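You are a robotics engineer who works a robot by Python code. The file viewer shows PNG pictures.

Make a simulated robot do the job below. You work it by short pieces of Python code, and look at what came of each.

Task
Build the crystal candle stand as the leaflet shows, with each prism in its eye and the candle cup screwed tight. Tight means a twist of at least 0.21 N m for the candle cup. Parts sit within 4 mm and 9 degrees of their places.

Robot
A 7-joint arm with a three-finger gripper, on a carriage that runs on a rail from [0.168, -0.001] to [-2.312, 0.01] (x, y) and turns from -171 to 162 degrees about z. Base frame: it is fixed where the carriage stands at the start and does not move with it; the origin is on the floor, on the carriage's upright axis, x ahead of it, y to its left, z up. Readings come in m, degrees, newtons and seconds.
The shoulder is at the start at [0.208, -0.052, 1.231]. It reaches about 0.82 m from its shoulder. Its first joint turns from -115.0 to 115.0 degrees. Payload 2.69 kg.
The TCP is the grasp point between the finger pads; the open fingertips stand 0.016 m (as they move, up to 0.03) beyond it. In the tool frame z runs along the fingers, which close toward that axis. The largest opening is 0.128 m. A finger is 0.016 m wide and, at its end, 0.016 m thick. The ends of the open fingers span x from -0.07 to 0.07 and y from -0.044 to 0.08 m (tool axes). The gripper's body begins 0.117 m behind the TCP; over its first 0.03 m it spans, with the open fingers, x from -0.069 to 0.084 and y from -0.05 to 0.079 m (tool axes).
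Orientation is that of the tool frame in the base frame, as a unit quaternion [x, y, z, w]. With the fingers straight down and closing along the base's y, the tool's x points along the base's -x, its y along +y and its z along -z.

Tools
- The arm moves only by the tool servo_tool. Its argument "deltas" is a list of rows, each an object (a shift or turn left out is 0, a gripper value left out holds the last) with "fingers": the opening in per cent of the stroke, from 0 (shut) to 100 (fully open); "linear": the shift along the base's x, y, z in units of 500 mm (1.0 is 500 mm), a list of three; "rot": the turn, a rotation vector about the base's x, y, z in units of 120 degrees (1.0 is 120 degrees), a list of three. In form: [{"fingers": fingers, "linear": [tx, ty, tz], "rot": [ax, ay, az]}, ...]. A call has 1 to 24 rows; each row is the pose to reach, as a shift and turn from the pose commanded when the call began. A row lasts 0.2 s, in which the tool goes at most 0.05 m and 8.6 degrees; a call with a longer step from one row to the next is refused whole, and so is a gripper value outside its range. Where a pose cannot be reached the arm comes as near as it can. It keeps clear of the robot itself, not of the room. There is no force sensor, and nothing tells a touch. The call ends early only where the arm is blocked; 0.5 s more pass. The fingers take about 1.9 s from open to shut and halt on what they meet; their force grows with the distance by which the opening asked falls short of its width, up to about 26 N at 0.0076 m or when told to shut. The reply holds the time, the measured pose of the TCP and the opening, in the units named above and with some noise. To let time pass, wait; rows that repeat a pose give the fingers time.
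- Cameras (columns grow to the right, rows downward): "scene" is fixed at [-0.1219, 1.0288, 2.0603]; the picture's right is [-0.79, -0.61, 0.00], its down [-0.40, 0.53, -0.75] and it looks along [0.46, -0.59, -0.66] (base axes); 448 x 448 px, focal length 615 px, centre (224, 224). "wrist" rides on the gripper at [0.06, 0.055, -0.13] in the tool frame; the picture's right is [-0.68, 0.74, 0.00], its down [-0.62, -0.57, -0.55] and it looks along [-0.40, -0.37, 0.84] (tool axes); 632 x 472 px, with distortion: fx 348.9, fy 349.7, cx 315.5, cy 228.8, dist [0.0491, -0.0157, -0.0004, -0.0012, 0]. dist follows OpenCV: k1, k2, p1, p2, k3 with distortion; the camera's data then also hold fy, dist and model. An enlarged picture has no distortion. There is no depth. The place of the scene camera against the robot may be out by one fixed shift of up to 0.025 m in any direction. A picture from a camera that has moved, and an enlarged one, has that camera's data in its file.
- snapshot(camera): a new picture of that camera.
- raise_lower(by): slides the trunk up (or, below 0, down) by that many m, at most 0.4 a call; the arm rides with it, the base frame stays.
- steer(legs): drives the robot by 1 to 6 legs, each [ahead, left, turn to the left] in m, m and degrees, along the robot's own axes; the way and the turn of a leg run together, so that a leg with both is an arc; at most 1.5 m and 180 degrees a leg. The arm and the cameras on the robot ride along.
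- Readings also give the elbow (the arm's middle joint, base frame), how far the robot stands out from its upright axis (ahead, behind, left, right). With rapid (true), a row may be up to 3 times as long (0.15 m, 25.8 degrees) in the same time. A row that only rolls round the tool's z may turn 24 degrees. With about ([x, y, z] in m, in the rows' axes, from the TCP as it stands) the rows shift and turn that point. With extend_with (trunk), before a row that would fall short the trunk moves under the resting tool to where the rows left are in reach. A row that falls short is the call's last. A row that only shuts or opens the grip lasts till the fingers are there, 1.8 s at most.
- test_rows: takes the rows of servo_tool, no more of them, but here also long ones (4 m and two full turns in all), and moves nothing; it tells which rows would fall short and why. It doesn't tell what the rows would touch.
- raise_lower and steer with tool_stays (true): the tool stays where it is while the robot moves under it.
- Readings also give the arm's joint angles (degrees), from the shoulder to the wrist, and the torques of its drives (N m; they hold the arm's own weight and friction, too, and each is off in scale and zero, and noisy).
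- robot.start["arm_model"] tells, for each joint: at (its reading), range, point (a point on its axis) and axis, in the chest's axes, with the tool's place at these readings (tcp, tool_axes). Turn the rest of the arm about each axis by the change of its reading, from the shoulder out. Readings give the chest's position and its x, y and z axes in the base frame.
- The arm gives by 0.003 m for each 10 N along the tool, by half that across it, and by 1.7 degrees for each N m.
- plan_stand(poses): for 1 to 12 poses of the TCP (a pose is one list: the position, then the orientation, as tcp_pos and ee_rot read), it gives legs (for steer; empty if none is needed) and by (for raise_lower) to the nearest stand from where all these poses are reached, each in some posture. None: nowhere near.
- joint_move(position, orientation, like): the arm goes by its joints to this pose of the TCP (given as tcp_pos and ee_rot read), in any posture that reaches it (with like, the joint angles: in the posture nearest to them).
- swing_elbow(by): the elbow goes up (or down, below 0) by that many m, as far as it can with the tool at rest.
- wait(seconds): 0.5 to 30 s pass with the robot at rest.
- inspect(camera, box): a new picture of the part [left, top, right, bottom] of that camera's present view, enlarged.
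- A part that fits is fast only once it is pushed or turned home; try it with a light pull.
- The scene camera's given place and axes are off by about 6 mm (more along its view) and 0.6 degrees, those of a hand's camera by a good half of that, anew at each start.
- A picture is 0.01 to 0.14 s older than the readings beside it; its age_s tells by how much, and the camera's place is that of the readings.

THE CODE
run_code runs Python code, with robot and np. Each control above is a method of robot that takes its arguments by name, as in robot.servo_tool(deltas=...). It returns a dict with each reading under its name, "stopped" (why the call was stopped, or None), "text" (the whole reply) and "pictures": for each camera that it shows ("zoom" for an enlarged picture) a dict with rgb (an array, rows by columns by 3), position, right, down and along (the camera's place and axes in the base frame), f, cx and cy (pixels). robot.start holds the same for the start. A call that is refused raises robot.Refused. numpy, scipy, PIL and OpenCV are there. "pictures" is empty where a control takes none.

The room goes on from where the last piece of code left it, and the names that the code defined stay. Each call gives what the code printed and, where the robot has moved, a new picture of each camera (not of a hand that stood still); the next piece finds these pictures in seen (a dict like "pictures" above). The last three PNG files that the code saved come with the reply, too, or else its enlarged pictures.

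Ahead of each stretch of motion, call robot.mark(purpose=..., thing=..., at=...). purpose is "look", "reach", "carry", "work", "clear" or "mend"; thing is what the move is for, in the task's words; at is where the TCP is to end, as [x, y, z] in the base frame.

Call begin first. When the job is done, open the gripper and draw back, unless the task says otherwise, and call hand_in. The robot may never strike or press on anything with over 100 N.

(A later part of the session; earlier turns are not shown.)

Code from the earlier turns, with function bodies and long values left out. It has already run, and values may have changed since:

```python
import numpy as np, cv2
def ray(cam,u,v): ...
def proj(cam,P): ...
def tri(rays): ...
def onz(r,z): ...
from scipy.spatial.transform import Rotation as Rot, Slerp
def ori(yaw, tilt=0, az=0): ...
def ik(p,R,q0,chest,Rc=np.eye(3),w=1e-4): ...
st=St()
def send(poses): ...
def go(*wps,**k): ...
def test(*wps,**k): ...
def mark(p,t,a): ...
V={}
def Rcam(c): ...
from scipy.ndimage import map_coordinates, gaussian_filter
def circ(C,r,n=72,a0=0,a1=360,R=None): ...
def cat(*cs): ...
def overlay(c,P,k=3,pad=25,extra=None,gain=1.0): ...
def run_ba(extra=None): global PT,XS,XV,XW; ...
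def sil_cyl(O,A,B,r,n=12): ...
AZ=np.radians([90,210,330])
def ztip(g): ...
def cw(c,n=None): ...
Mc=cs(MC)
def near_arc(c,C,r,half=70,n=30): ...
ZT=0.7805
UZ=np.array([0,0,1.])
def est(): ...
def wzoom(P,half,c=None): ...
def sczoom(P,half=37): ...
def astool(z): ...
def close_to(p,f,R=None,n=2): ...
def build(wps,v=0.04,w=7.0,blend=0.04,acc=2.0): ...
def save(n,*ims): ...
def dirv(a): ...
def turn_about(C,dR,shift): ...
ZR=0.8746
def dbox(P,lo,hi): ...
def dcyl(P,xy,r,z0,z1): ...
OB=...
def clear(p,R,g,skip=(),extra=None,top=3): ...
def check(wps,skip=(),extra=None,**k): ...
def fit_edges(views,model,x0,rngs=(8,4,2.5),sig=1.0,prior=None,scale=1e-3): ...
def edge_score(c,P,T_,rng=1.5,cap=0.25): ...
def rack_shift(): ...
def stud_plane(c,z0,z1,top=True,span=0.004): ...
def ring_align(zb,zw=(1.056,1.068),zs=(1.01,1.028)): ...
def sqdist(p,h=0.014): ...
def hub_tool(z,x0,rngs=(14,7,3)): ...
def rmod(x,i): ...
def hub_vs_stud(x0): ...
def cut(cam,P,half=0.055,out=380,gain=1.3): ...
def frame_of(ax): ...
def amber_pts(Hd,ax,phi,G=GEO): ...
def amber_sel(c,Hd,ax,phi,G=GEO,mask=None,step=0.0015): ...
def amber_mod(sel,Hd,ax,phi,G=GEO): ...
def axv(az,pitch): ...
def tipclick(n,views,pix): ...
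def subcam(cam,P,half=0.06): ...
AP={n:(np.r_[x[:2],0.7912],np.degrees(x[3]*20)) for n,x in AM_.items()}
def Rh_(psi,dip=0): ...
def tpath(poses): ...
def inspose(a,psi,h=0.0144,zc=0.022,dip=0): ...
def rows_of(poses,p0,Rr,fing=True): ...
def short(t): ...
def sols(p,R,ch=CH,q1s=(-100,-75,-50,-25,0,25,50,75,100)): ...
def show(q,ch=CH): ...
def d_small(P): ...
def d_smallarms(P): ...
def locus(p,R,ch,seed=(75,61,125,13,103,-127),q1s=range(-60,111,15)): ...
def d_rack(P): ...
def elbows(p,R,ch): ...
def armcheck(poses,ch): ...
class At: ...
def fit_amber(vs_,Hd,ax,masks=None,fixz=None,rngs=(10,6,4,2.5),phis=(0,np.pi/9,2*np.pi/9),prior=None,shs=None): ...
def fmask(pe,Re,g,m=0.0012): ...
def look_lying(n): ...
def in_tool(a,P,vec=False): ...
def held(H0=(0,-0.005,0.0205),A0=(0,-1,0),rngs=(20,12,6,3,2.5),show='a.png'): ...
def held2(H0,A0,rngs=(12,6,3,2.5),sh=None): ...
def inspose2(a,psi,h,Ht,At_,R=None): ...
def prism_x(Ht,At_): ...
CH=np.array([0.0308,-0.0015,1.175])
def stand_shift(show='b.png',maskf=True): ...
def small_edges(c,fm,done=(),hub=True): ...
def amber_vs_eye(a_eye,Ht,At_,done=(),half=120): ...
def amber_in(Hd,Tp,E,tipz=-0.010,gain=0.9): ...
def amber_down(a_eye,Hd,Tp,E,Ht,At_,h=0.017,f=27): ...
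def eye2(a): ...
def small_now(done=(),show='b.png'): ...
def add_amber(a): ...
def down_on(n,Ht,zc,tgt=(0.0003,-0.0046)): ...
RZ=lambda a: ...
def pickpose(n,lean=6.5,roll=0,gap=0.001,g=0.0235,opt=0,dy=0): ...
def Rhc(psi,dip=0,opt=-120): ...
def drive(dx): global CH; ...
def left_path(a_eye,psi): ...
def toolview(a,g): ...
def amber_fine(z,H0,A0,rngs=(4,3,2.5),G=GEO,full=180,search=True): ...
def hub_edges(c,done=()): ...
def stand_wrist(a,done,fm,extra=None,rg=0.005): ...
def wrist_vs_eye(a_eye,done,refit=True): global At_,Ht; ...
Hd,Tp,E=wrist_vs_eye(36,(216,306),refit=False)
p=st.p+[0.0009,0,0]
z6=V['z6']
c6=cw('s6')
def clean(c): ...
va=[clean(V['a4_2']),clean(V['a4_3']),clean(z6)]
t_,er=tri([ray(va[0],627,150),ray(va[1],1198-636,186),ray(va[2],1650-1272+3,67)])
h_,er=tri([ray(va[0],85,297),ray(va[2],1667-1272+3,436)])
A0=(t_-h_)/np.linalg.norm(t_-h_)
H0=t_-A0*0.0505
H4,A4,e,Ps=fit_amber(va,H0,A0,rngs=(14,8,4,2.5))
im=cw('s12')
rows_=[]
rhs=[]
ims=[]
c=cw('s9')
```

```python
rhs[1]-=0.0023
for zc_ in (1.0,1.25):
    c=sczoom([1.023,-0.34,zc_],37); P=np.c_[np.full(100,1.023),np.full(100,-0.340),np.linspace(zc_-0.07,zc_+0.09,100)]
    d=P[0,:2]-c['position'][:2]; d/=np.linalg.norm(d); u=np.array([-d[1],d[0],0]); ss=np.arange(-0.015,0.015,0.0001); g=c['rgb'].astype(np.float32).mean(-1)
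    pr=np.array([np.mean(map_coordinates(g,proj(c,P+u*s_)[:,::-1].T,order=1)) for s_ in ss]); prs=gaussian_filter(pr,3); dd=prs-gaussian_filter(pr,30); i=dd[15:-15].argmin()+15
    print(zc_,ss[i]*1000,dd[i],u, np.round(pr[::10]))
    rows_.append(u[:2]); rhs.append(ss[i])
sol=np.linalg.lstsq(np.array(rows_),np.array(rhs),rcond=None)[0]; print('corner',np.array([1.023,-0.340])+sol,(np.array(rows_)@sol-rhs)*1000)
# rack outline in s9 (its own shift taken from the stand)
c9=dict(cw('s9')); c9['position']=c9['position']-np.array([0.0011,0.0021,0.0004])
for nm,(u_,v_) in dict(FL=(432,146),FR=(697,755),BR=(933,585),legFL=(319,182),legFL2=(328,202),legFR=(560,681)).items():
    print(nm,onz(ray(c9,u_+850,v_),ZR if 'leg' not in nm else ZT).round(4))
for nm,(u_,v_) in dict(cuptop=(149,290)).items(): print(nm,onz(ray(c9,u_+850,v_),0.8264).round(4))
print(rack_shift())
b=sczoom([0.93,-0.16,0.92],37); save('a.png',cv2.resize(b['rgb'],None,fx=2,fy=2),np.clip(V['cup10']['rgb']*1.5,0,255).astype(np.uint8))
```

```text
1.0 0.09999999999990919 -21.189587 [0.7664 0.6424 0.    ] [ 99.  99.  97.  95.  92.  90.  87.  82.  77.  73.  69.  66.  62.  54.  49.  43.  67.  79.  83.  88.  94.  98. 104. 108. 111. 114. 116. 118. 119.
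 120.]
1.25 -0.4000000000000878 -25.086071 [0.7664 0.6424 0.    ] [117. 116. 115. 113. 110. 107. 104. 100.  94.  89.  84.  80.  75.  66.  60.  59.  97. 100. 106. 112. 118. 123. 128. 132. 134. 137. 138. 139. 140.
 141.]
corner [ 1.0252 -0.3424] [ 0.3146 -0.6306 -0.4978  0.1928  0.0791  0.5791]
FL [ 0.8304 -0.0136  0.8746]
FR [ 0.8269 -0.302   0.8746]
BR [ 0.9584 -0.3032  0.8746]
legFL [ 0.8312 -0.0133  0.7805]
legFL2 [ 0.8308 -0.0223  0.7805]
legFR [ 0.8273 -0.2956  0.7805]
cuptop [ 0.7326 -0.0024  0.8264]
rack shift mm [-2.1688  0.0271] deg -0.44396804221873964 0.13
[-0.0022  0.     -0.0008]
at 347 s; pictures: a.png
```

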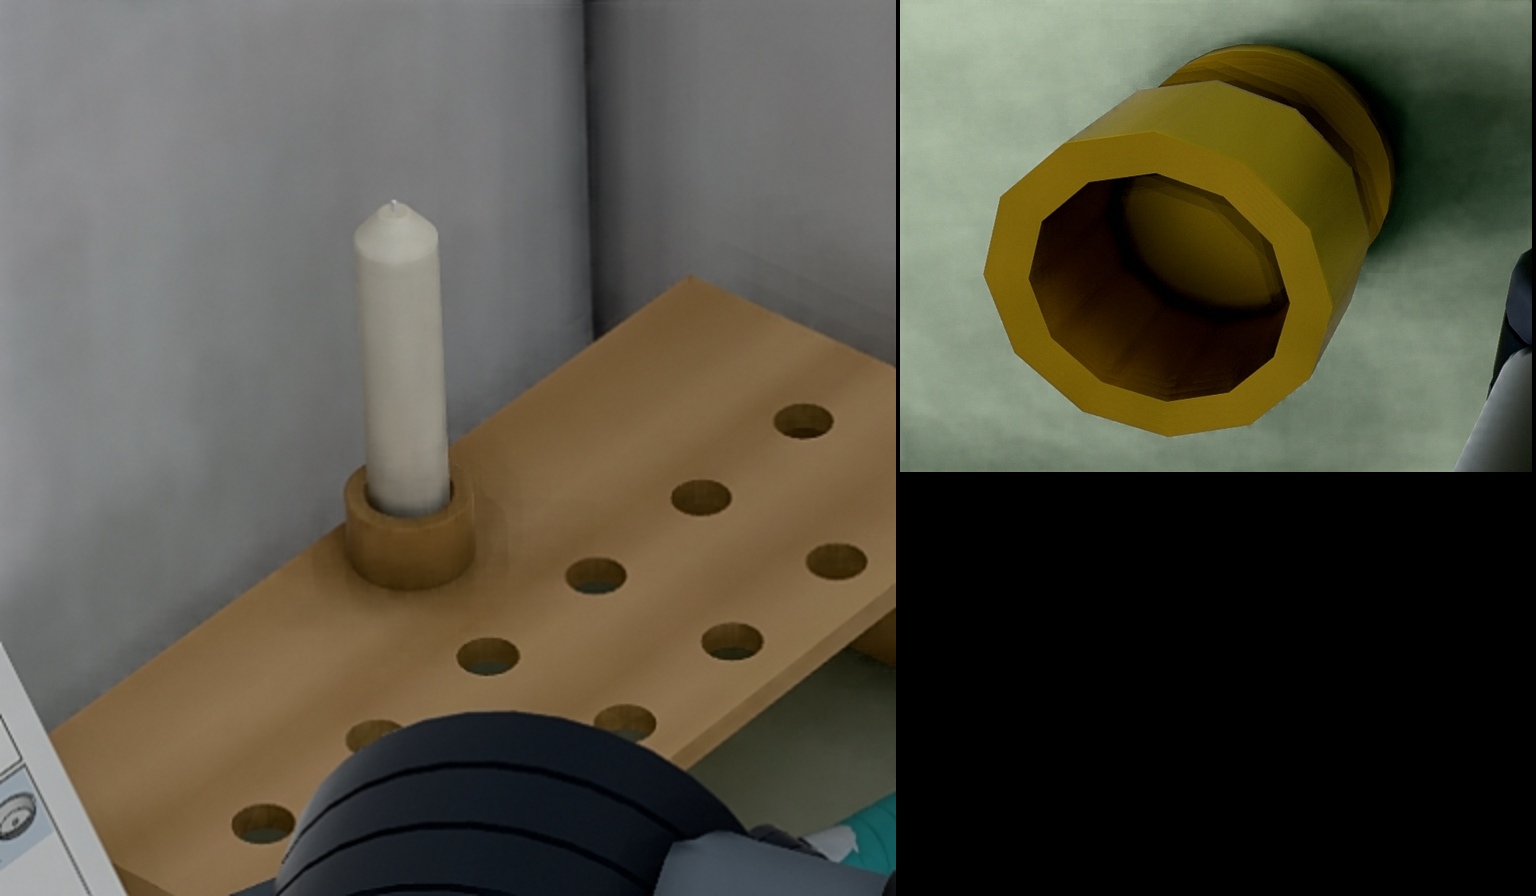

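```python
WB=lambda y: 1.0252+(y+0.3424)*0.008
OB['wallB']=lambda P: WB(P[:,1])-0.0005-P[:,0]
OB['table']=lambda P: dbox(P,[0.47,-0.321,0.74],[1.0062,0.46,ZT])
AP['A4']=(np.array([0.9972,-0.1774,0.7912]),74.3)
def prism_cloud(Hd,ax):
    e1,e2=frame_of(ax); t=np.arange(48)*np.pi/24; rr=np.outer(np.cos(t),e1)+np.outer(np.sin(t),e2); out=[]
    for s,r_ in [(s,0.011) for s in np.linspace(0,-0.0114,6)]+[(-0.014,0.0084),(-0.0167,0.0057),(-0.0167,0.003),(-0.0167,0.0005),(0,0.009)]+[(s,0.007) for s in np.arange(0.002,0.036,0.002)]: out.append(Hd+ax*s+rr*r_)
    return np.vstack(out)
def finger_d(p,R,g,cloud):
    Q=R.inv().apply(cloud-p); out=[]
    for a_ in AZ:
        c_=np.array([np.cos(a_),np.sin(a_)])*(g/2+0.0086); d=np.c_[np.linalg.norm(Q[:,:2]-c_,axis=1)-0.0047,Q[:,2]-(ztip(g)-0.0033)]
        dd=np.linalg.norm(np.maximum(d,0),axis=1)+np.minimum(d.max(1),0)-0.0033; i=dd.argmin(); out.append((round(dd[i]*1000,1),round(np.degrees(np.arctan2(max(d[i,1],0),max(d[i,0],1e-9))))))
    return out
cl4=prism_cloud(AP['A4'][0],axv(np.radians(74.3),np.radians(-6.5)))
def reach_ok(p,R,ch,seed):
    q,e1,e2=ik(p,R,seed,ch); return q,e1,e2
CF=np.array([0.1656,-0.001,1.175])
for dz in (0,-0.05,-0.08):
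    for roll in (20,21,22,23,24,26):
        p,R,zc_=pickpose('A4',6.5,roll=roll,gap=0.0003,opt=-120)
        if R.apply(UZ)[0]<0: p,R,zc_=pickpose('A4',6.5,roll=-roll,gap=0.0003,opt=-120)
        q,e1,e2=ik(p,R,[10,5,85,20,0,50,30],CF+[0,0,dz]); print(dz,roll,p.round(4),round(zc_,4),q.round(0),round(e1*1000,1),round(e2,1))
print(R.apply(UZ))
```

```text
0 20 [ 0.987  -0.176   0.8192] 0.0294 [ 10.   0.  94.  16. -26.  58.  57.] 6.1 2.1
0 21 [ 0.9864 -0.1758  0.8195] 0.0299 [ 10.   0.  94.  16. -27.  58.  57.] 4.1 1.4
0 22 [ 0.9858 -0.1756  0.8197] 0.0304 [ 10.   0.  94.  16. -27.  57.  58.] 2.2 0.7
0 23 [ 0.9851 -0.1753  0.8199] 0.0309 [ 10.   0.  94.  16. -27.  57.  58.] 0.2 0.1
0 24 [ 0.9845 -0.1751  0.8202] 0.0314 [ -1.  14.  92.  20. -24.  52.  56.] 0.0 0.0
0 26 [ 0.9831 -0.1746  0.8206] 0.0323 [-11.  27.  92.  22. -22.  47.  55.] 0.0 0.0
-0.05 20 [ 0.987  -0.176   0.8192] 0.0294 [ 10.   0.  88.  16. -28.  66.  53.] 3.2 1.2
-0.05 21 [ 0.9864 -0.1758  0.8195] 0.0299 [ 10.   0.  88.  16. -28.  66.  53.] 1.3 0.5
-0.05 22 [ 0.9858 -0.1756  0.8197] 0.0304 [  4.   7.  86.  21. -27.  61.  54.] 0.0 0.0
-0.05 23 [ 0.9851 -0.1753  0.8199] 0.0309 [ -2.  16.  84.  26. -25.  56.  54.] 0.0 0.0
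-0.05 24 [ 0.9845 -0.1751  0.8202] 0.0314 [ -7.  21.  83.  28. -24.  53.  54.] 0.0 0.0
-0.05 26 [ 0.9831 -0.1746  0.8206] 0.0323 [-14.  30.  82.  31. -22.  48.  54.] 0.0 0.0
-0.08 20 [ 0.987  -0.176   0.8192] 0.0294 [ 10.   0.  85.  16. -29.  70.  51.] 2.5 0.9
-0.08 21 [ 0.9864 -0.1758  0.8195] 0.0299 [ 10.   0.  85.  16. -29.  70.  51.] 0.6 0.2
-0.08 22 [ 0.9858 -0.1756  0.8197] 0.0304 [  2.  10.  81.  25. -27.  62.  52.] 0.0 0.0
-0.08 23 [ 0.9851 -0.1753  0.8199] 0.0309 [ -3.  17.  79.  29. -25.  58.  53.] 0.0 0.0
-0.08 24 [ 0.9845 -0.1751  0.8202] 0.0314 [ -7.  22.  78.  32. -24.  55.  53.] 0.0 0.0
-0.08 26 [ 0.9831 -0.1746  0.8206] 0.0323 [-14.  30.  77.  35. -22.  49.  53.] 0.0 0.0
[ 0.3887 -0.2268 -0.893 ]
at 347 s; pictures: none, as the robot has not moved
```

```python
RK=dict(c=np.array([0.9361,-0.1583]),a=-0.7)   # socket place and the rack's turn
def rk(P): return RZ(-RK['a']).apply(P-np.r_[RK['c'],0])
def d_rack(P):
    Q=rk(P); x0,x1,y0,y1=-0.1075,0.0241,-0.1449,0.1439
    return np.minimum.reduce([dbox(Q,[x0,y0,ZR-0.008],[x1,y1,ZR]),dbox(Q,[x0,y0,ZT],[x1,y0+0.009,ZR]),dbox(Q,[x0,y1-0.009,ZT],[x1,y1,ZR])])
OB['rack']=d_rack; OB['candle']=lambda P: dcyl(P,RK['c'],0.0112,0.87,0.988); OB['socket']=lambda P: dcyl(P,RK['c'],0.0165,0.87,0.895)
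OB['cup']=lambda P: dcyl(P,[0.7337,-0.0032],0.0165,ZT,0.827)
RK0=dict(RK)
def a4pose(roll,zc,lat=0,lon=0,Hd=None,az=None,lean=6.5):
    Hd=AP['A4'][0] if Hd is None else Hd; az=AP['A4'][1] if az is None else az
    R=Rot.from_rotvec(dirv(az)*np.radians(-roll))*ori(az+90,lean,az+180)
    return Hd-R.apply([lat,-0.0048+lon,zc]),R*RZ(-120)
p,R=a4pose(23,0.03); print(R.apply(UZ),(R*RZ(120)).apply([1,0,0]))
RK['c']=RK0['c']+[-0.115,-0.013]
for g,lat,lon,zc_ in ((0.031,0.002,0.0015,0.0315),(0.030,0.0015,0.0015,0.031),(0.029,0.001,0.001,0.0305),(0.026,0.001,0.0005,0.0295),(0.0235,0.001,0,0.0285),(0.0235,0.0,0,0.028)):
    p,R=a4pose(23,zc_,lat,lon); print(g,lat,lon,zc_,finger_d(p,R,g,cl4),clear(p,R,g,top=4))
for x,y,az,roll,lean in ((0.97,-0.18,90,17,6.5),(0.945,-0.19,120,9,9),(0.94,-0.20,125,7,9),(0.94,-0.17,120,7,9),(0.945,-0.14,120,8,9),(0.945,-0.22,130,8,10)):
    p,R=a4pose(roll,0.024,0,0,np.array([x,y,0.7912]),az,lean); q,e1,e2=ik(p,R,[10,5,85,20,0,50,30],CH+[0,0,-0.06])
    print(x,y,az,roll,lean,clear(p,R,0.0265,top=4),q.round(0),round(e1*1000,1))
RK.update(RK0)
```

```text
[ 0.3431 -0.214  -0.9146] [ 0.8862 -0.2491  0.3907]
0.031 0.002 0.0015 0.0315 [(np.float64(4.1), 9), (np.float64(2.6), 5), (np.float64(7.6), 13)] [(0.6, 'table', 0), (3.6, 'wallB', 0), (49.8, 'candle', 2), (62.8, 'socket', 2)]
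0.03 0.0015 0.0015 0.031 [(np.float64(3.9), 17), (np.float64(2.1), 0), (np.float64(6.7), 11)] [(0.5, 'table', 0), (3.5, 'wallB', 0), (50.3, 'candle', 2), (63.3, 'socket', 2)]
0.029 0.001 0.001 0.0305 [(np.float64(3.3), 14), (np.float64(2.1), 0), (np.float64(5.4), 10)] [(0.6, 'table', 0), (3.5, 'wallB', 0), (50.5, 'candle', 2), (63.5, 'socket', 2)]
0.026 0.001 0.0005 0.0295 [(np.float64(1.4), 11), (np.float64(1.1), 0), (np.float64(3.5), 6)] [(0.5, 'table', 0), (4.7, 'wallB', 0), (50.5, 'candle', 2), (63.3, 'socket', 2)]
0.0235 0.001 0 0.0285 [(np.float64(-0.2), 1), (np.float64(0.3), 0), (np.float64(1.9), 15)] [(0.3, 'table', 0), (5.8, 'wallB', 0), (50.4, 'candle', 2), (63.0, 'socket', 2)]
0.0235 0.0 0 0.028 [(np.float64(0.5), 15), (np.float64(0.4), 0), (np.float64(1.0), 11)] [(0.3, 'table', 0), (4.7, 'wallB', 0), (51.3, 'candle', 2), (63.9, 'socket', 2)]
0.97 -0.18 90 17 6.5 [(-2.0, 'table', 0), (29.4, 'wallB', 0), (33.2, 'candle', 2), (47.4, 'socket', 2)] [ 10.   4.  83.  25. -20.  64.  31.] 0.0
0.945 -0.19 120 9 9 [(0.6, 'table', 0), (25.8, 'candle', 2), (40.6, 'wallB', 3), (41.2, 'rack', 1)] [ 15.  -0.  86.  16. -22.  77.  -6.] 1.8
0.94 -0.2 125 7 9 [(1.4, 'table', 0), (27.0, 'candle', 2), (39.7, 'rack', 1), (40.8, 'wallB', 3)] [ 16.  -0.  86.  16. -22.  78. -12.] 3.5
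0.94 -0.17 120 7 9 [(1.4, 'table', 0), (26.2, 'candle', 2), (39.5, 'rack', 1), (40.5, 'socket', 1)] [ 13.  -0.  86.  16. -24.  79.  -4.] 1.0
0.945 -0.14 120 8 9 [(1.0, 'table', 0), (35.8, 'candle', 2), (38.6, 'wallB', 3), (42.3, 'rack', 1)] [ 11.  -0.  81.  26. -22.  71.   1.] 0.0
0.945 -0.22 130 8 10 [(0.9, 'table', 0), (30.2, 'candle', 4), (39.6, 'wallB', 3), (42.3, 'rack', 1)] [ 18.  -0.  86.  16. -20.  75. -18.] 4.9
at 347 s; pictures: none, as the robot has not moved
```

```python
SAZ=-12.5
def sockpose(c,lean=12,up=0.002):
    R=ori(-42.5,lean,SAZ); return np.r_[c+dirv(SAZ)[:2]*0.00025,ZR+0.0107+up]-R.apply(UZ)*0.0263,R
pS,RS=sockpose(RK['c']); out_=dirv(SAZ)
w1=[(st.p+[0,0,0.018],None,None,0.009,0.003),(st.p+[0.012,0.004,0.052],Rhc(-96,10),None,0.03)]
check(w1,acc=1.0)
w2=[(np.array([0.72,0.0,1.10]),Rhc(-75,50),33,None,0.05),(np.array([0.84,-0.12,1.02]),ori(-42.5,16,-35),40,None,0.04),(pS-out_*0.030+[0,0,0.045],RS,40,None,0.02),(pS+[0,0,0.028],RS,40,0.02)]
with At(w1[-1][0],w1[-1][1],26.5):
    check(w2); check(w2+[(pS,RS,36)]); print(len(build(w2))); armcheck(build(w2),CH)
r=test(*(w1+w2+[(pS,RS)]))
print(clear(pS,RS,0.0332,top=4))
with At(pS,RS,26):
    RK['c']=RK0['c']+[-0.105,-0.013]; pE=sockpose(RK['c'])[0]; print(clear(pE,RS,0.0332,top=6)); RK.update(RK0)
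```

```text
clearance [(1.8, 'am36', 0, [0.619, 0.071, 1.048]), (2.7, 'small', 0, [0.619, 0.071, 1.048]), (31.1, 'rod', 0, [0.631, 0.075, 1.096])]
clearance [(10.4, 'candle', 0, [0.915, -0.154, 0.95]), (15.0, 'socket', 0, [0.931, -0.157, 0.941]), (30.3, 'am36', 0, [0.644, 0.064, 1.097]), (31.2, 'rod', 0, [0.634, 0.073, 1.096])]
clearance [(1.5, 'rack', 0, [0.931, -0.157, 0.913]), (6.2, 'socket', 0, [0.931, -0.157, 0.913]), (9.2, 'candle', 0, [0.931, -0.157, 0.923]), (30.2, 'am36', 0, [0.645, 0.064, 1.097])]
18
worst elbow-wall mm [494, 486, 462, 447, 422, 400, 374, 350, 328, 301, 275, 250, 232, 218, 213, 217, 226, 225]
every row is in reach
[(-0.0, 'socket', 0), (2.6, 'candle', 0), (3.1, 'rack', 0), (50.1, 'wallB', 3)]
[(-0.0, 'socket', 0), (2.6, 'candle', 0), (3.1, 'rack', 0), (97.2, 'table', 0), (122.4, 'wallR', 5), (147.8, 'bigarms', 4)]
at 347 s; pictures: scene, wrist
```

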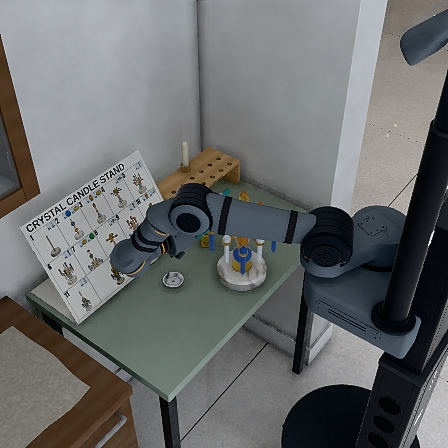

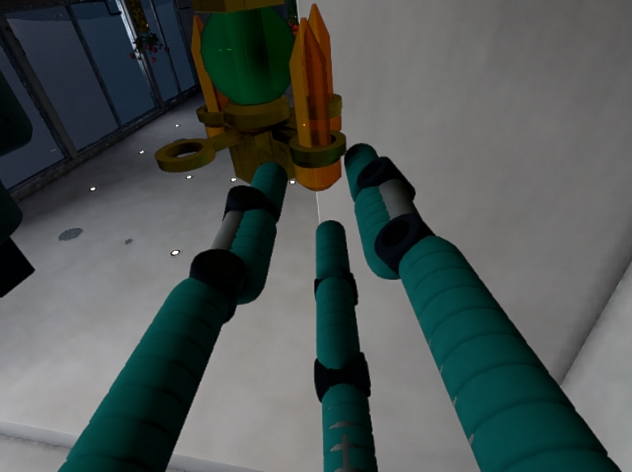

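```python
mark('clear','amber prism 3',w1[-1][0]); go(*w1,acc=1.0)
mark('reach','rack (to uncover amber prism 4)',pS); r=go(*w2,acc=1.5); print(r['elbow'])
def look_socket(c0):
    pe,Re=est(); a=wzoom(np.r_[c0,ZR+0.02],105); t=astool(a); Rw=Rcam(a)*Rcam(t).inv(); pw=a['position']-Rw.apply(t['position']); fm=fmask(pw,Rw,st.last['grip_width'])
    def m0(x):
        C=np.r_[x[:2],ZR]; return cat(near_arc(a,C,x[2],70,30),near_arc(a,C+UZ*0.020,x[2],100,40),sil_cyl(a['position'],C,C+UZ*0.02,x[2],8))
    P0,_=m0(np.r_[c0,0.0165]); ok=np.array([fm(a,p,None) for p in P0]); m=lambda x,i: tuple(q[ok] for q in m0(x))
    _,dx,dy=max((edge_score(a,*m(np.r_[c0+[dx,dy],0.0165],0),2,0.2),dx,dy) for dx in np.arange(-0.005,0.0051,0.0005) for dy in np.arange(-0.005,0.0051,0.0005))
    x,e=fit_edges([a],m,np.r_[c0+[dx,dy],0.0165],rngs=(6,4,2.5)); print('socket',x,e,'cam tcp',pw,'est',pe,'cmd',st.p)
    save('a.png',overlay(a,m(x,0)[0],2,pad=120,gain=1.3),sczoom(np.r_[c0,0.92],37)['rgb']); return x[:2]-pw[:2]
rel=look_socket(RK['c']); print('socket - tcp',rel*1000,'wanted',(RK['c']-pS[:2])*1000)
small_now((216,306,36))
```

```text
t 348.9 tcp [0.6326 0.0747 1.0981] err mm [ 1.5 -0.7  1.8] rot err [ 0.15 -0.08 -0.54] grip 0.0341 stopped None
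   q [-80.1, 55.7, 61.1, 72.9, -108.0, 131.3, 62.8] tau [0.17, -0.05, -15.02, -3.91, -1.28, 0.19, -0.01] chest [0.159, -0.0015, 1.1772]
t 352.8 tcp [ 0.9289 -0.1547  0.9435] err mm [-2.1  2.5  2.5] rot err [ 0.12  0.25 -0.15] grip 0.0505 stopped None
   q [-3.1, 20.6, 73.2, 27.3, -21.9, 80.2, 2.5] tau [0.08, 0.06, -18.12, -6.4, 0.15, -0.37, 0.02] chest [0.159, -0.0014, 1.1773]
[0.65, -0.0744, 1.2269]
socket [ 0.9377 -0.1579  0.0165] 0.3847508109581985 cam tcp [ 0.929  -0.1556  0.9423] est [ 0.9289 -0.1552  0.9429] cmd [ 0.931  -0.1572  0.941 ]
socket - tcp [ 8.6974 -2.3088] wanted [ 5.0944 -1.1294]
small hub shift [0.06 0.02] yaw 34.68 0.12
at 353 s; pictures: scene, wrist, a.png, b.png
```

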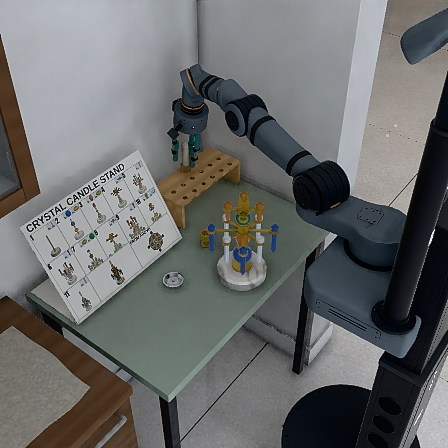

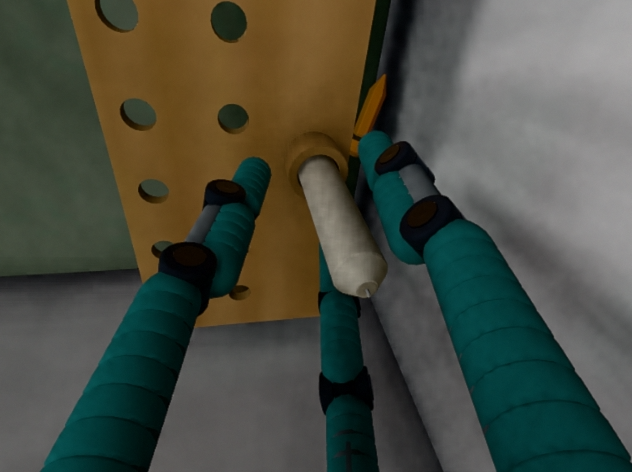

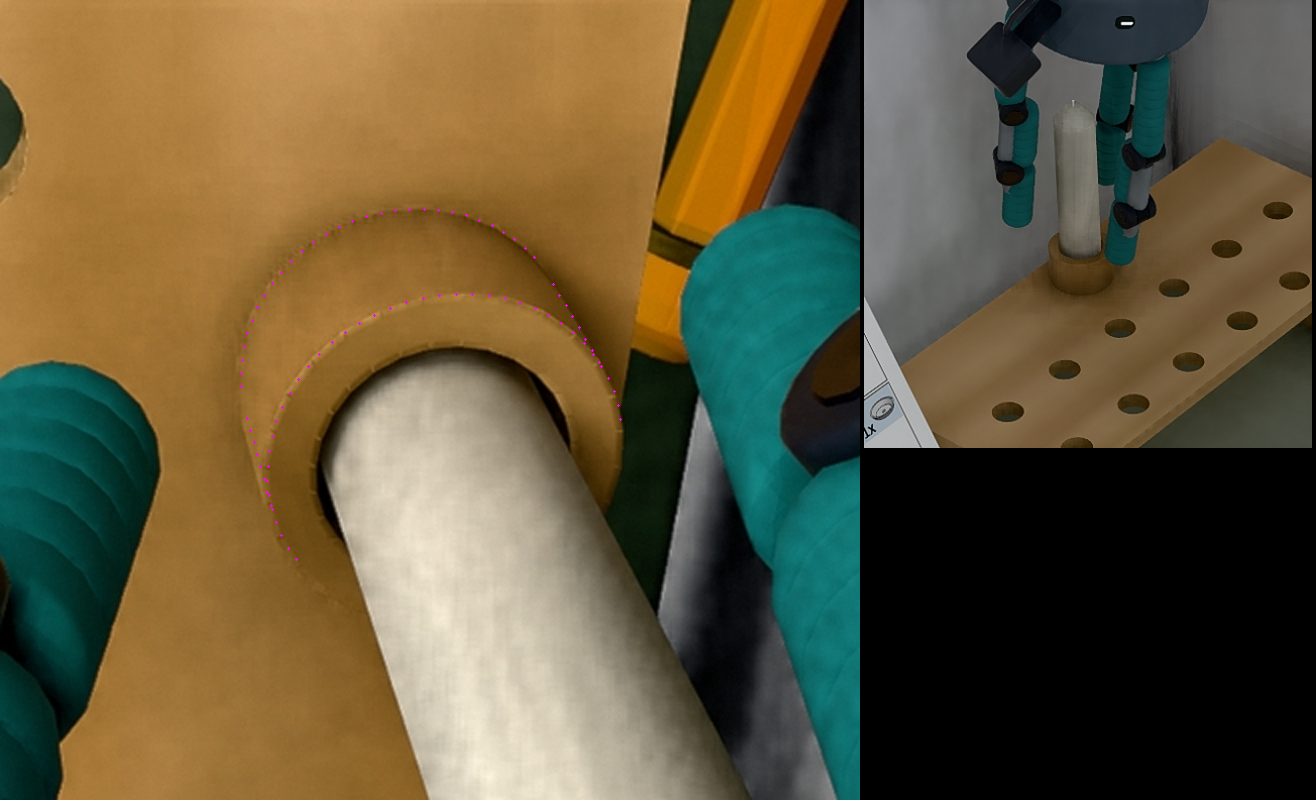

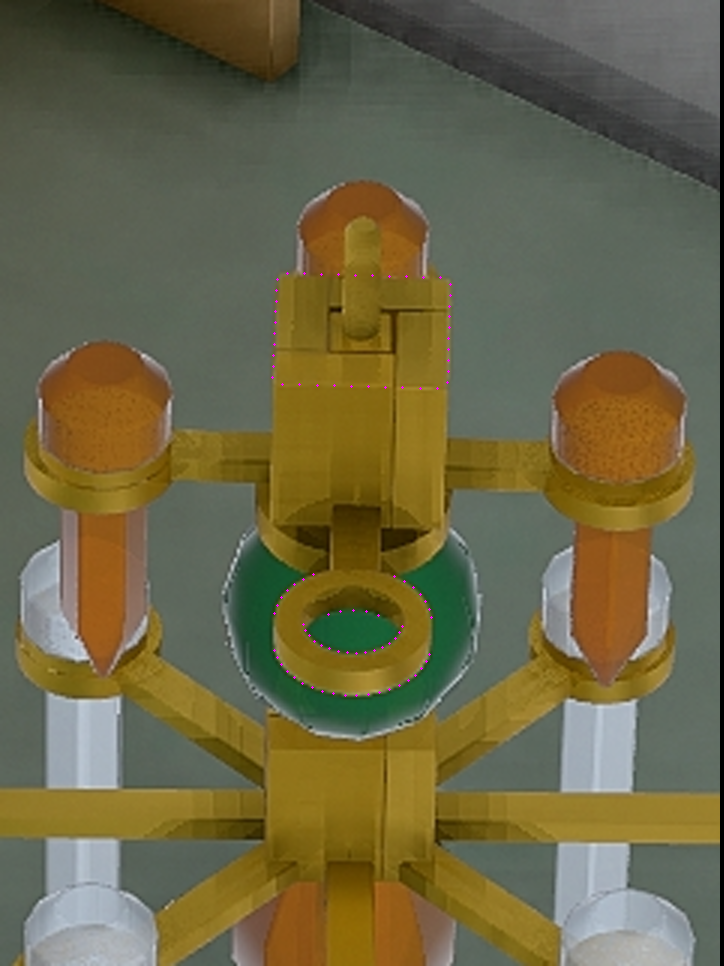

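```python
st.p=st.p+np.array([-0.0015,0.0018,0.0017]); pS0=st.p.copy()   # commanded pose re-based on the readings
d=(rel-(RK['c']-pS[:2]))*0.85
pG=np.r_[st.p[:2]+d,pS[2]]
go((pG+[0,0,0.014],None,38,0.012),(pG,None,34,0.007),blend=0.003,acc=1.0)
rel=look_socket(RK['c']); print('socket - tcp',rel*1000,'wanted',(RK['c']-pS[:2])*1000)
```

```text
t 354.5 tcp [ 0.9353 -0.1566  0.9123] err mm [ 2.7 -0.2 -0.7] rot err [-0.05  0.43 -0.18] grip 0.0436 stopped None
   q [0.7, 15.7, 78.2, 23.8, -21.7, 78.6, 4.3] tau [-0.33, 0.56, -18.37, -5.85, 0.12, -0.34, -0.07] chest [0.159, -0.0013, 1.1773]
socket [ 0.9379 -0.1588  0.017 ] 0.19859680851201705 cam tcp [ 0.9349 -0.1565  0.9121] est [ 0.9351 -0.1566  0.9122] cmd [ 0.9326 -0.1564  0.913 ]
socket - tcp [ 3.0716 -2.2917] wanted [ 5.0944 -1.1294]
at 355 s; pictures: scene, wrist, a.png
```

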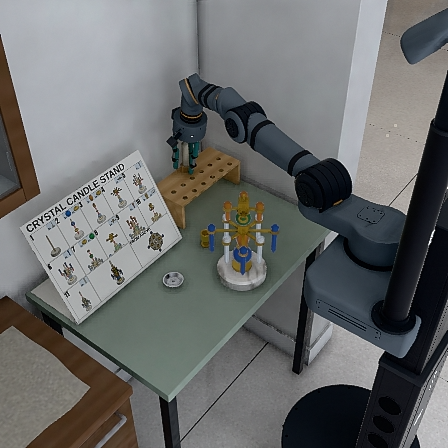

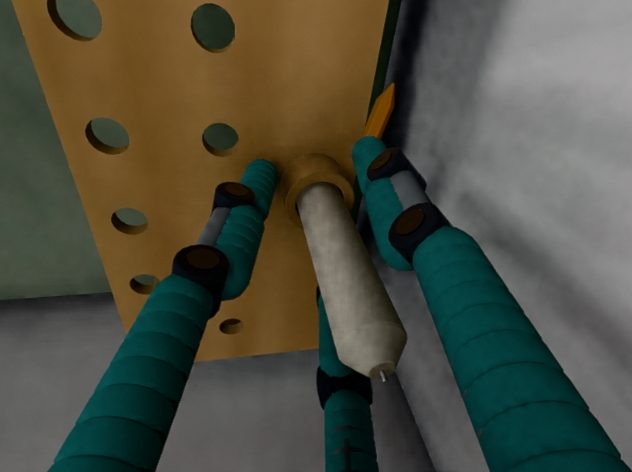

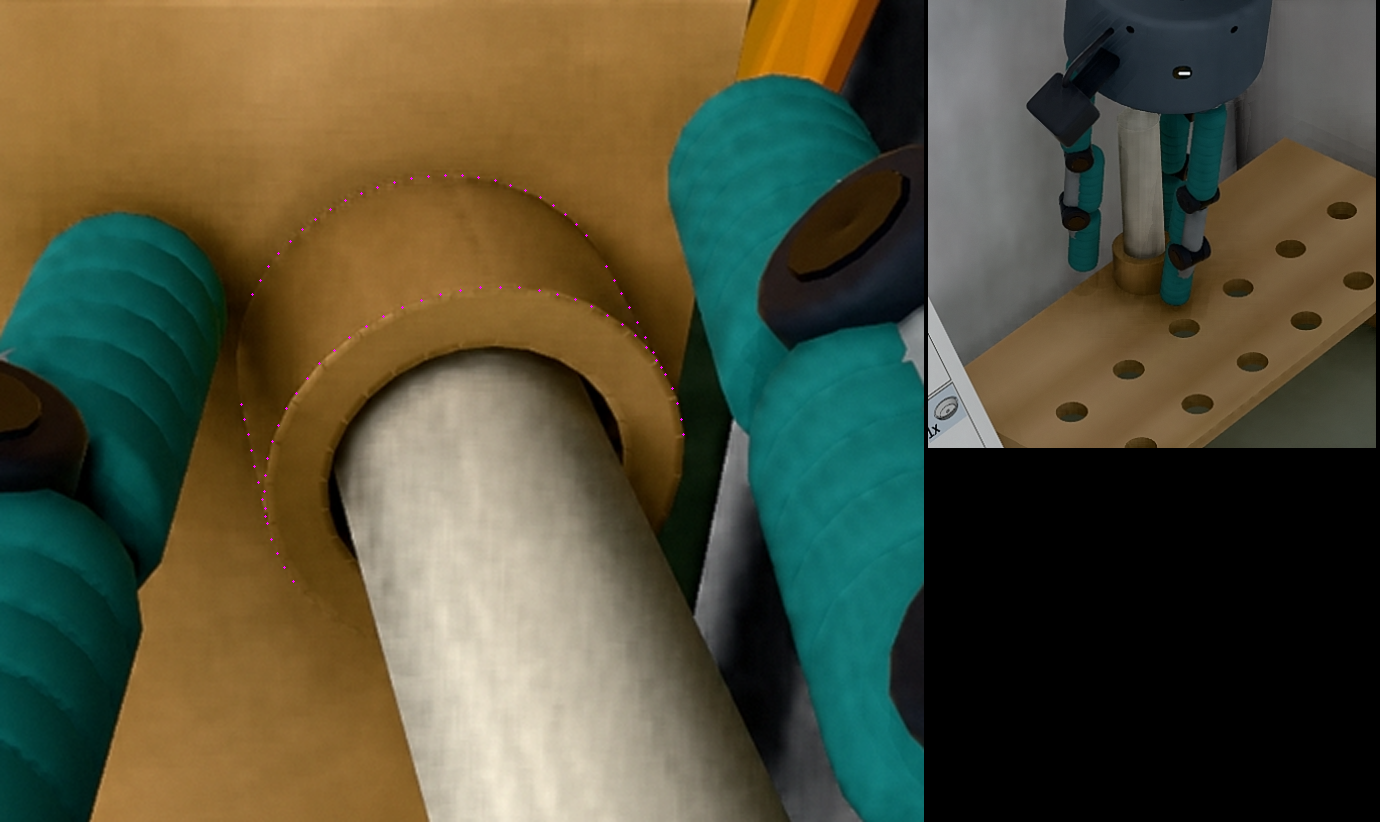

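```python
st.p=st.p+np.array([0.0015,-0.0005,-0.0005])
close_to(st.p+[-0.0015,-0.0008,0],22.5,n=1)
pS1=st.p.copy(); pEnd=pS1+[-0.105,-0.0125,0.0007]
mark('work','rack (to uncover amber prism 4)',pEnd)
go((pS1+[-0.03,-0.006,0.0007],None,None,0.008),acc=1.5)
def rack_now(c0,a0,show='a.png'):
    b=sczoom([c0[0]-0.05,c0[1],ZR],53); pe,Re=est(); fm=fmask(pe,Re,st.last['grip_width'],0.004)
    Hs=[np.array([x_-0.9383,y_+0.1578,0]) for x_ in (0.8486,0.8949) for y_ in np.arange(-0.2683,-0.04,0.044)]
    Hs=[PT[h]-np.array([0.9383,-0.1578,ZR]) for h in ('Hf2','Hf4','Hb3','Hb5')]
    ex_=(Hs[1]-Hs[0])/2; Hs=[Hs[0]+ex_*k for k in range(-2,5)]+[Hs[2]+ex_*k for k in range(-3,4)]; Hs=[h for h in Hs if abs(h[1])<0.12]
    P0,T0=cat(*[circ(h*[1,1,0],0.008,20) for h in Hs])
    def m(x,i,ok=slice(None)):
        R_=Rot.from_euler('z',x[2]*10); return (R_.apply(P0)+[x[0],x[1],ZR])[ok],R_.apply(T0)[ok]
    x0=np.r_[c0,np.radians(a0+0.27)/10]; P_,_=m(x0,0); uv=proj(b,P_); col=b['rgb'][np.clip(uv[:,1].astype(int),0,447),np.clip(uv[:,0].astype(int),0,447)].astype(int)
    ok=np.array([fm(b,p,None) for p in P_])&(col[:,0]>col[:,2]+5)
    _,dx,dy,da=max((edge_score(b,*m(x0+[dx,dy,np.radians(da)/10],0,ok),1.5,0.3),dx,dy,da) for dx in np.arange(-0.006,0.0061,0.001) for dy in np.arange(-0.006,0.0061,0.001) for da in (-4,-3,-2,-1,0,1,2,3,4))
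    x,e=fit_edges([b],lambda x,i:m(x,i,ok),x0+[dx,dy,np.radians(da)/10],rngs=(4,2.5)); RK['c']=x[:2]; RK['a']=np.degrees(x[2]*10)-0.27
    print('socket',x[:2].round(4),'turn',round(RK['a'],2),'from the start mm',((x[:2]-[0.9383,-0.1578])*1000).round(1),round(e,2)); save(show,overlay(b,m(x,0,ok)[0],2,pad=110)); return x
rack_now(RK0['c']+[-0.03,-0.006],-0.7)
```

```text
t 355.7 tcp [ 0.9314 -0.1583  0.9125] err mm [-1.2 -0.6 -0. ] rot err [ 0.05  0.39 -0.06] grip 0.033 stopped None
   q [-1.4, 18.6, 77.4, 25.4, -21.1, 77.5, 3.7] tau [0.24, 1.15, -17.66, -5.59, -0.2, -0.09, 0.01] chest [0.1591, -0.0013, 1.1774]
t 357.3 tcp [ 0.9016 -0.1644  0.9135] err mm [-1.  -0.7  0.3] rot err [ 0.25  0.56 -0.15] grip 0.033 stopped None
   q [-16.1, 39.0, 72.5, 35.4, -17.6, 71.5, -0.4] tau [-0.05, 0.94, -17.97, -5.66, -0.1, -0.19, -0.12] chest [0.1608, -0.0005, 1.1739]
socket [ 0.9061 -0.1647] turn -1.72 from the start mm [-32.2  -6.9] 0.07
at 357 s; pictures: scene, wrist, a.png
```

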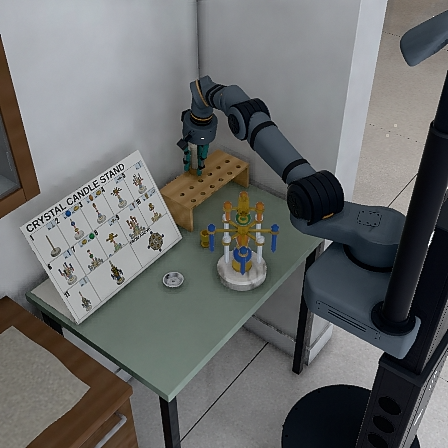

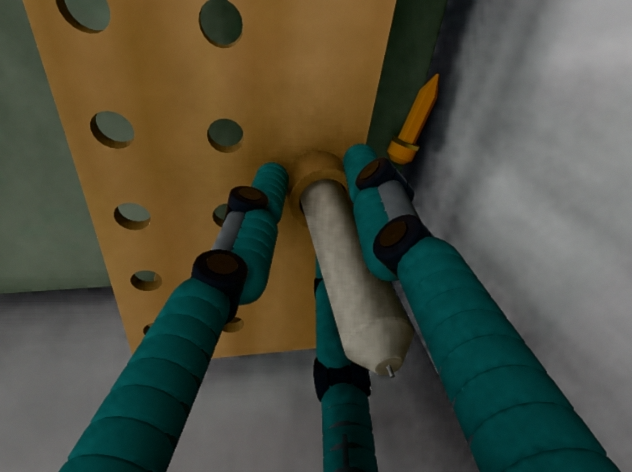

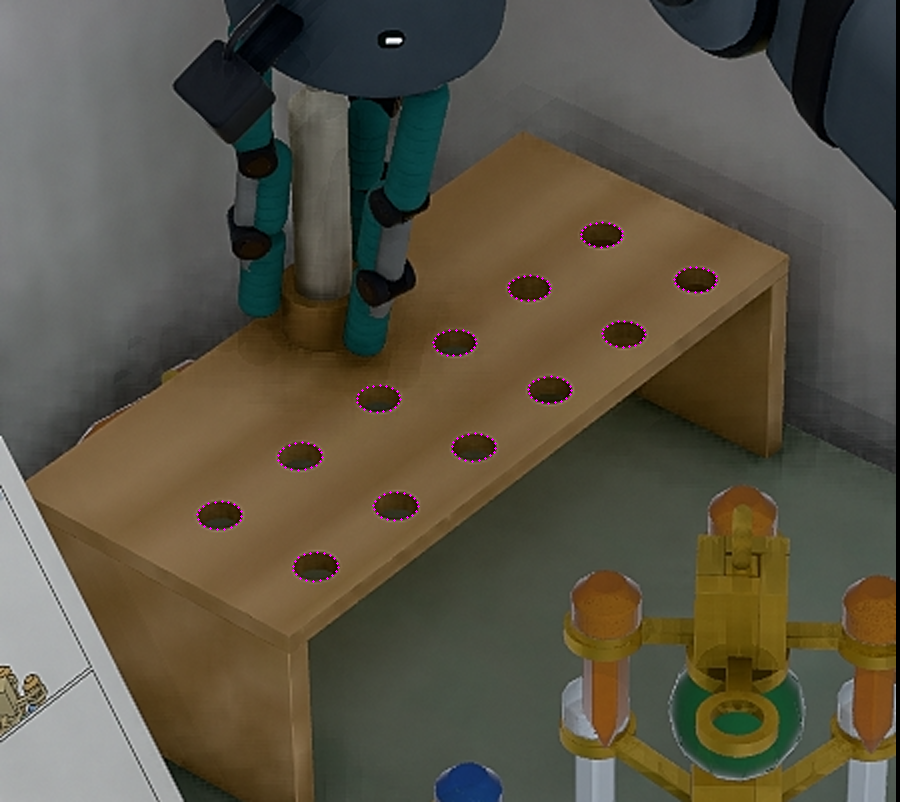

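```python
def move_rack(c1,a1,v=0.011,via=None):
    dR=RZ(a1-RK['a']); p1,R1=turn_about(np.r_[RK['c'],ZR],dR,np.r_[np.array(c1)-RK['c'],0]); go((p1,R1,None,v),acc=1.5); return rack_now(np.array(c1),a1)
move_rack([0.868,-0.1712],0.0)
FL=np.r_[RK['c'],0]+RZ(RK['a']).apply([-0.1075,0.1439,0]); FR=np.r_[RK['c'],0]+RZ(RK['a']).apply([-0.1075,-0.1449,0]); print(FL,FR)
if FL[1]<-0.0245 and FR[1]>-0.3195:
    move_rack([0.831,-0.1712],0.0)
    FL=np.r_[RK['c'],0]+RZ(RK['a']).apply([-0.1075,0.1439,0]); FR=np.r_[RK['c'],0]+RZ(RK['a']).apply([-0.1075,-0.1449,0]); print(FL,FR)
save('b.png',sczoom([0.75,-0.02,0.81],30)['rgb'],sczoom([1.0,-0.17,0.79],25)['rgb'])
```

```text
t 358.7 tcp [ 0.8646 -0.171   0.9125] err mm [ 0.2 -0.7 -0.7] rot err [-0.15  0.43  0.06] grip 0.033 stopped None
   q [-27.4, 55.2, 68.0, 45.5, -13.9, 64.9, -6.0] tau [0.37, 0.17, -17.25, -5.38, 0.05, -0.19, -0.06] chest [0.1607, -0.0006, 1.1739]
socket [ 0.8686 -0.1707] turn -0.89 from the start mm [-69.7 -12.9] 0.08
[ 0.7634 -0.0251  0.    ] [ 0.7589 -0.3139  0.    ]
t 360.3 tcp [ 0.8274 -0.1715  0.9131] err mm [ 0.6 -0.6 -0.1] rot err [0.08 0.32 0.03] grip 0.033 stopped None
   q [-37.2, 68.8, 65.5, 51.6, -11.1, 61.0, -10.5] tau [-0.58, 0.46, -17.35, -5.53, 0.06, -0.11, 0.05] chest [0.159, -0.0011, 1.176]
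socket [ 0.8314 -0.1716] turn -0.03 from the start mm [-106.9  -13.8] 0.1
[ 0.7239 -0.0277  0.    ] [ 0.7238 -0.3165  0.    ]
at 360 s; pictures: scene, wrist, a.png, b.png
```

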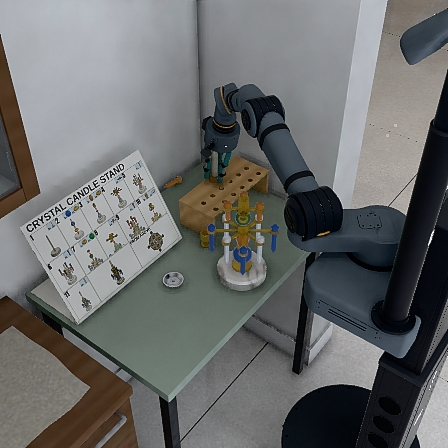

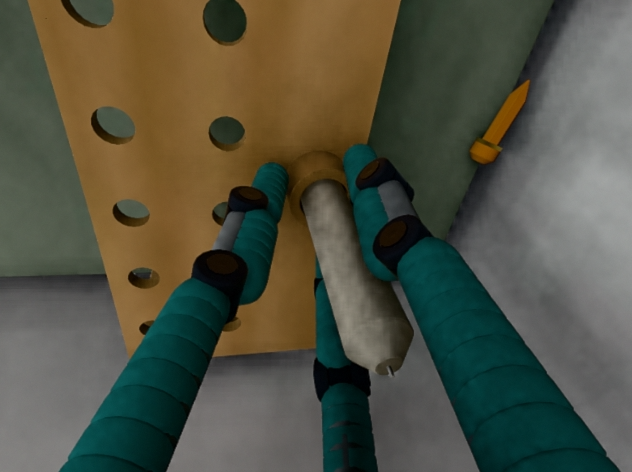

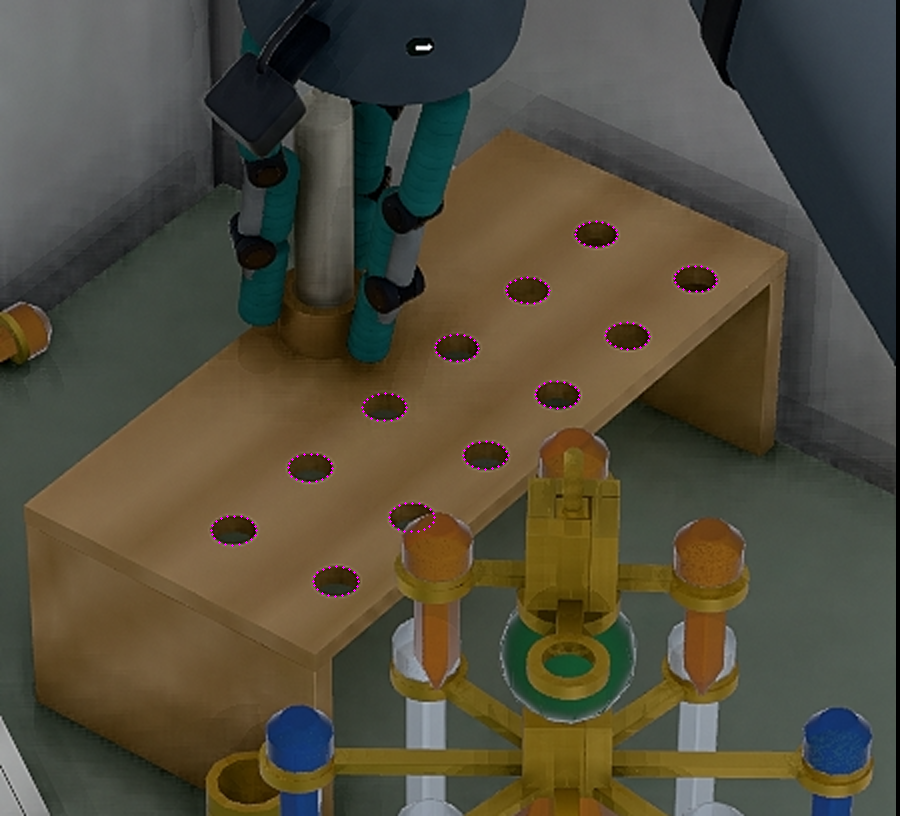

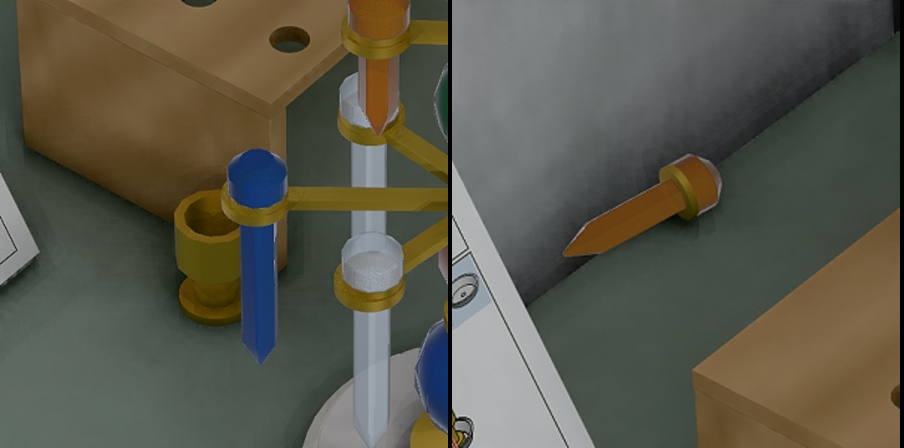

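```python
pe,Re=est(); vs4=[sczoom([1.0,-0.165,0.79],25),wzoom([1.0,-0.165,0.79],60)]
H4,A4,e,Ps=fit_amber(vs4+[clean(z6)],AP['A4'][0],axv(np.radians(74.3),np.radians(-6)),rngs=(12,8,4,2.5)); print(H4,'az',np.degrees(np.arctan2(A4[1],A4[0])),'pitch',np.degrees(np.arcsin(A4[2])),e)
H4b,A4b,e,_=fit_amber(vs4[:1],AP['A4'][0],axv(np.radians(74.3),np.radians(-6.5)),fixz=0.7912,rngs=(8,4,2.5)); print('scene alone',H4b,np.degrees(np.arctan2(A4b[1],A4b[0])),e)
save('a.png',*[overlay(vs4[i],Ps[i],2,pad=40,gain=1.4) for i in (0,1)])
ROLL=24; DZ=-0.07
pP,RP=a4pose(ROLL,0.0314,0.0015,0.0015); up=-RP.apply(UZ); print(pP,finger_d(pP,RP,0.030,cl4),clear(pP,RP,0.03))
w1=[(st.p+[0,0,0.03],None,40,0.015,0.01),(st.p+[0,0,0.122],None,38,0.035,0.02)]
pT=pP+up*0.085+[0,0,0.07]; print(pT)
w2=[(np.array([0.90,-0.165,1.035]),Slerp([0,1],Rot.concatenate([st.R,RP]))(0.7),30,None,0.04),(pT,RP,23.5)]
with At(st.p,st.R,38): check(w1+w2); print(len(build(w1+w2)))
r=test(*(w1+w2))
with At(pT,RP,23.5): check([(pT+[0,0,DZ],RP),(pP,RP)])
print(short(tpath([(w[0],w[1] or st.R) for w in w1+w2]+[(pP+up*0.02-[0,0,DZ],RP),(pP-[0,0,DZ],RP),(pP-up*0.004-[0,0,DZ],RP)])))
```

```text
[ 0.9969 -0.1766  0.7916] az 73.51488236573132 pitch -7.356850522005574 0.5275264455809153
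scene alone [ 0.9966 -0.1775  0.7912] 73.22766407730913 0.19824296627387844
[ 0.9836 -0.1733  0.8194] [(np.float64(4.0), 10), (np.float64(2.1), 4), (np.float64(6.8), 12)] [(0.5, 'table', 0), (3.8, 'wallB', 0), (38.0, 'candle', 2)]
[ 0.9531 -0.1547  0.9666]
clearance [(5.0, 'rack', 0, [0.827, -0.171, 0.917]), (7.0, 'socket', 0, [0.827, -0.171, 0.917]), (9.0, 'candle', 0, [0.85, -0.169, 1.035]), (34.4, 'wallB', 0, [0.953, -0.155, 0.967])]
13
every row is in reach
clearance [(0.4, 'table', 0, [0.984, -0.173, 0.819]), (3.8, 'wallB', 0, [0.984, -0.173, 0.819]), (30.9, 'candle', 2, [0.97, -0.165, 0.855]), (58.3, 'leaflet', 4, [0.953, -0.155, 0.957])]
every row is in reach
at 360 s; pictures: scene, wrist, a.png
```

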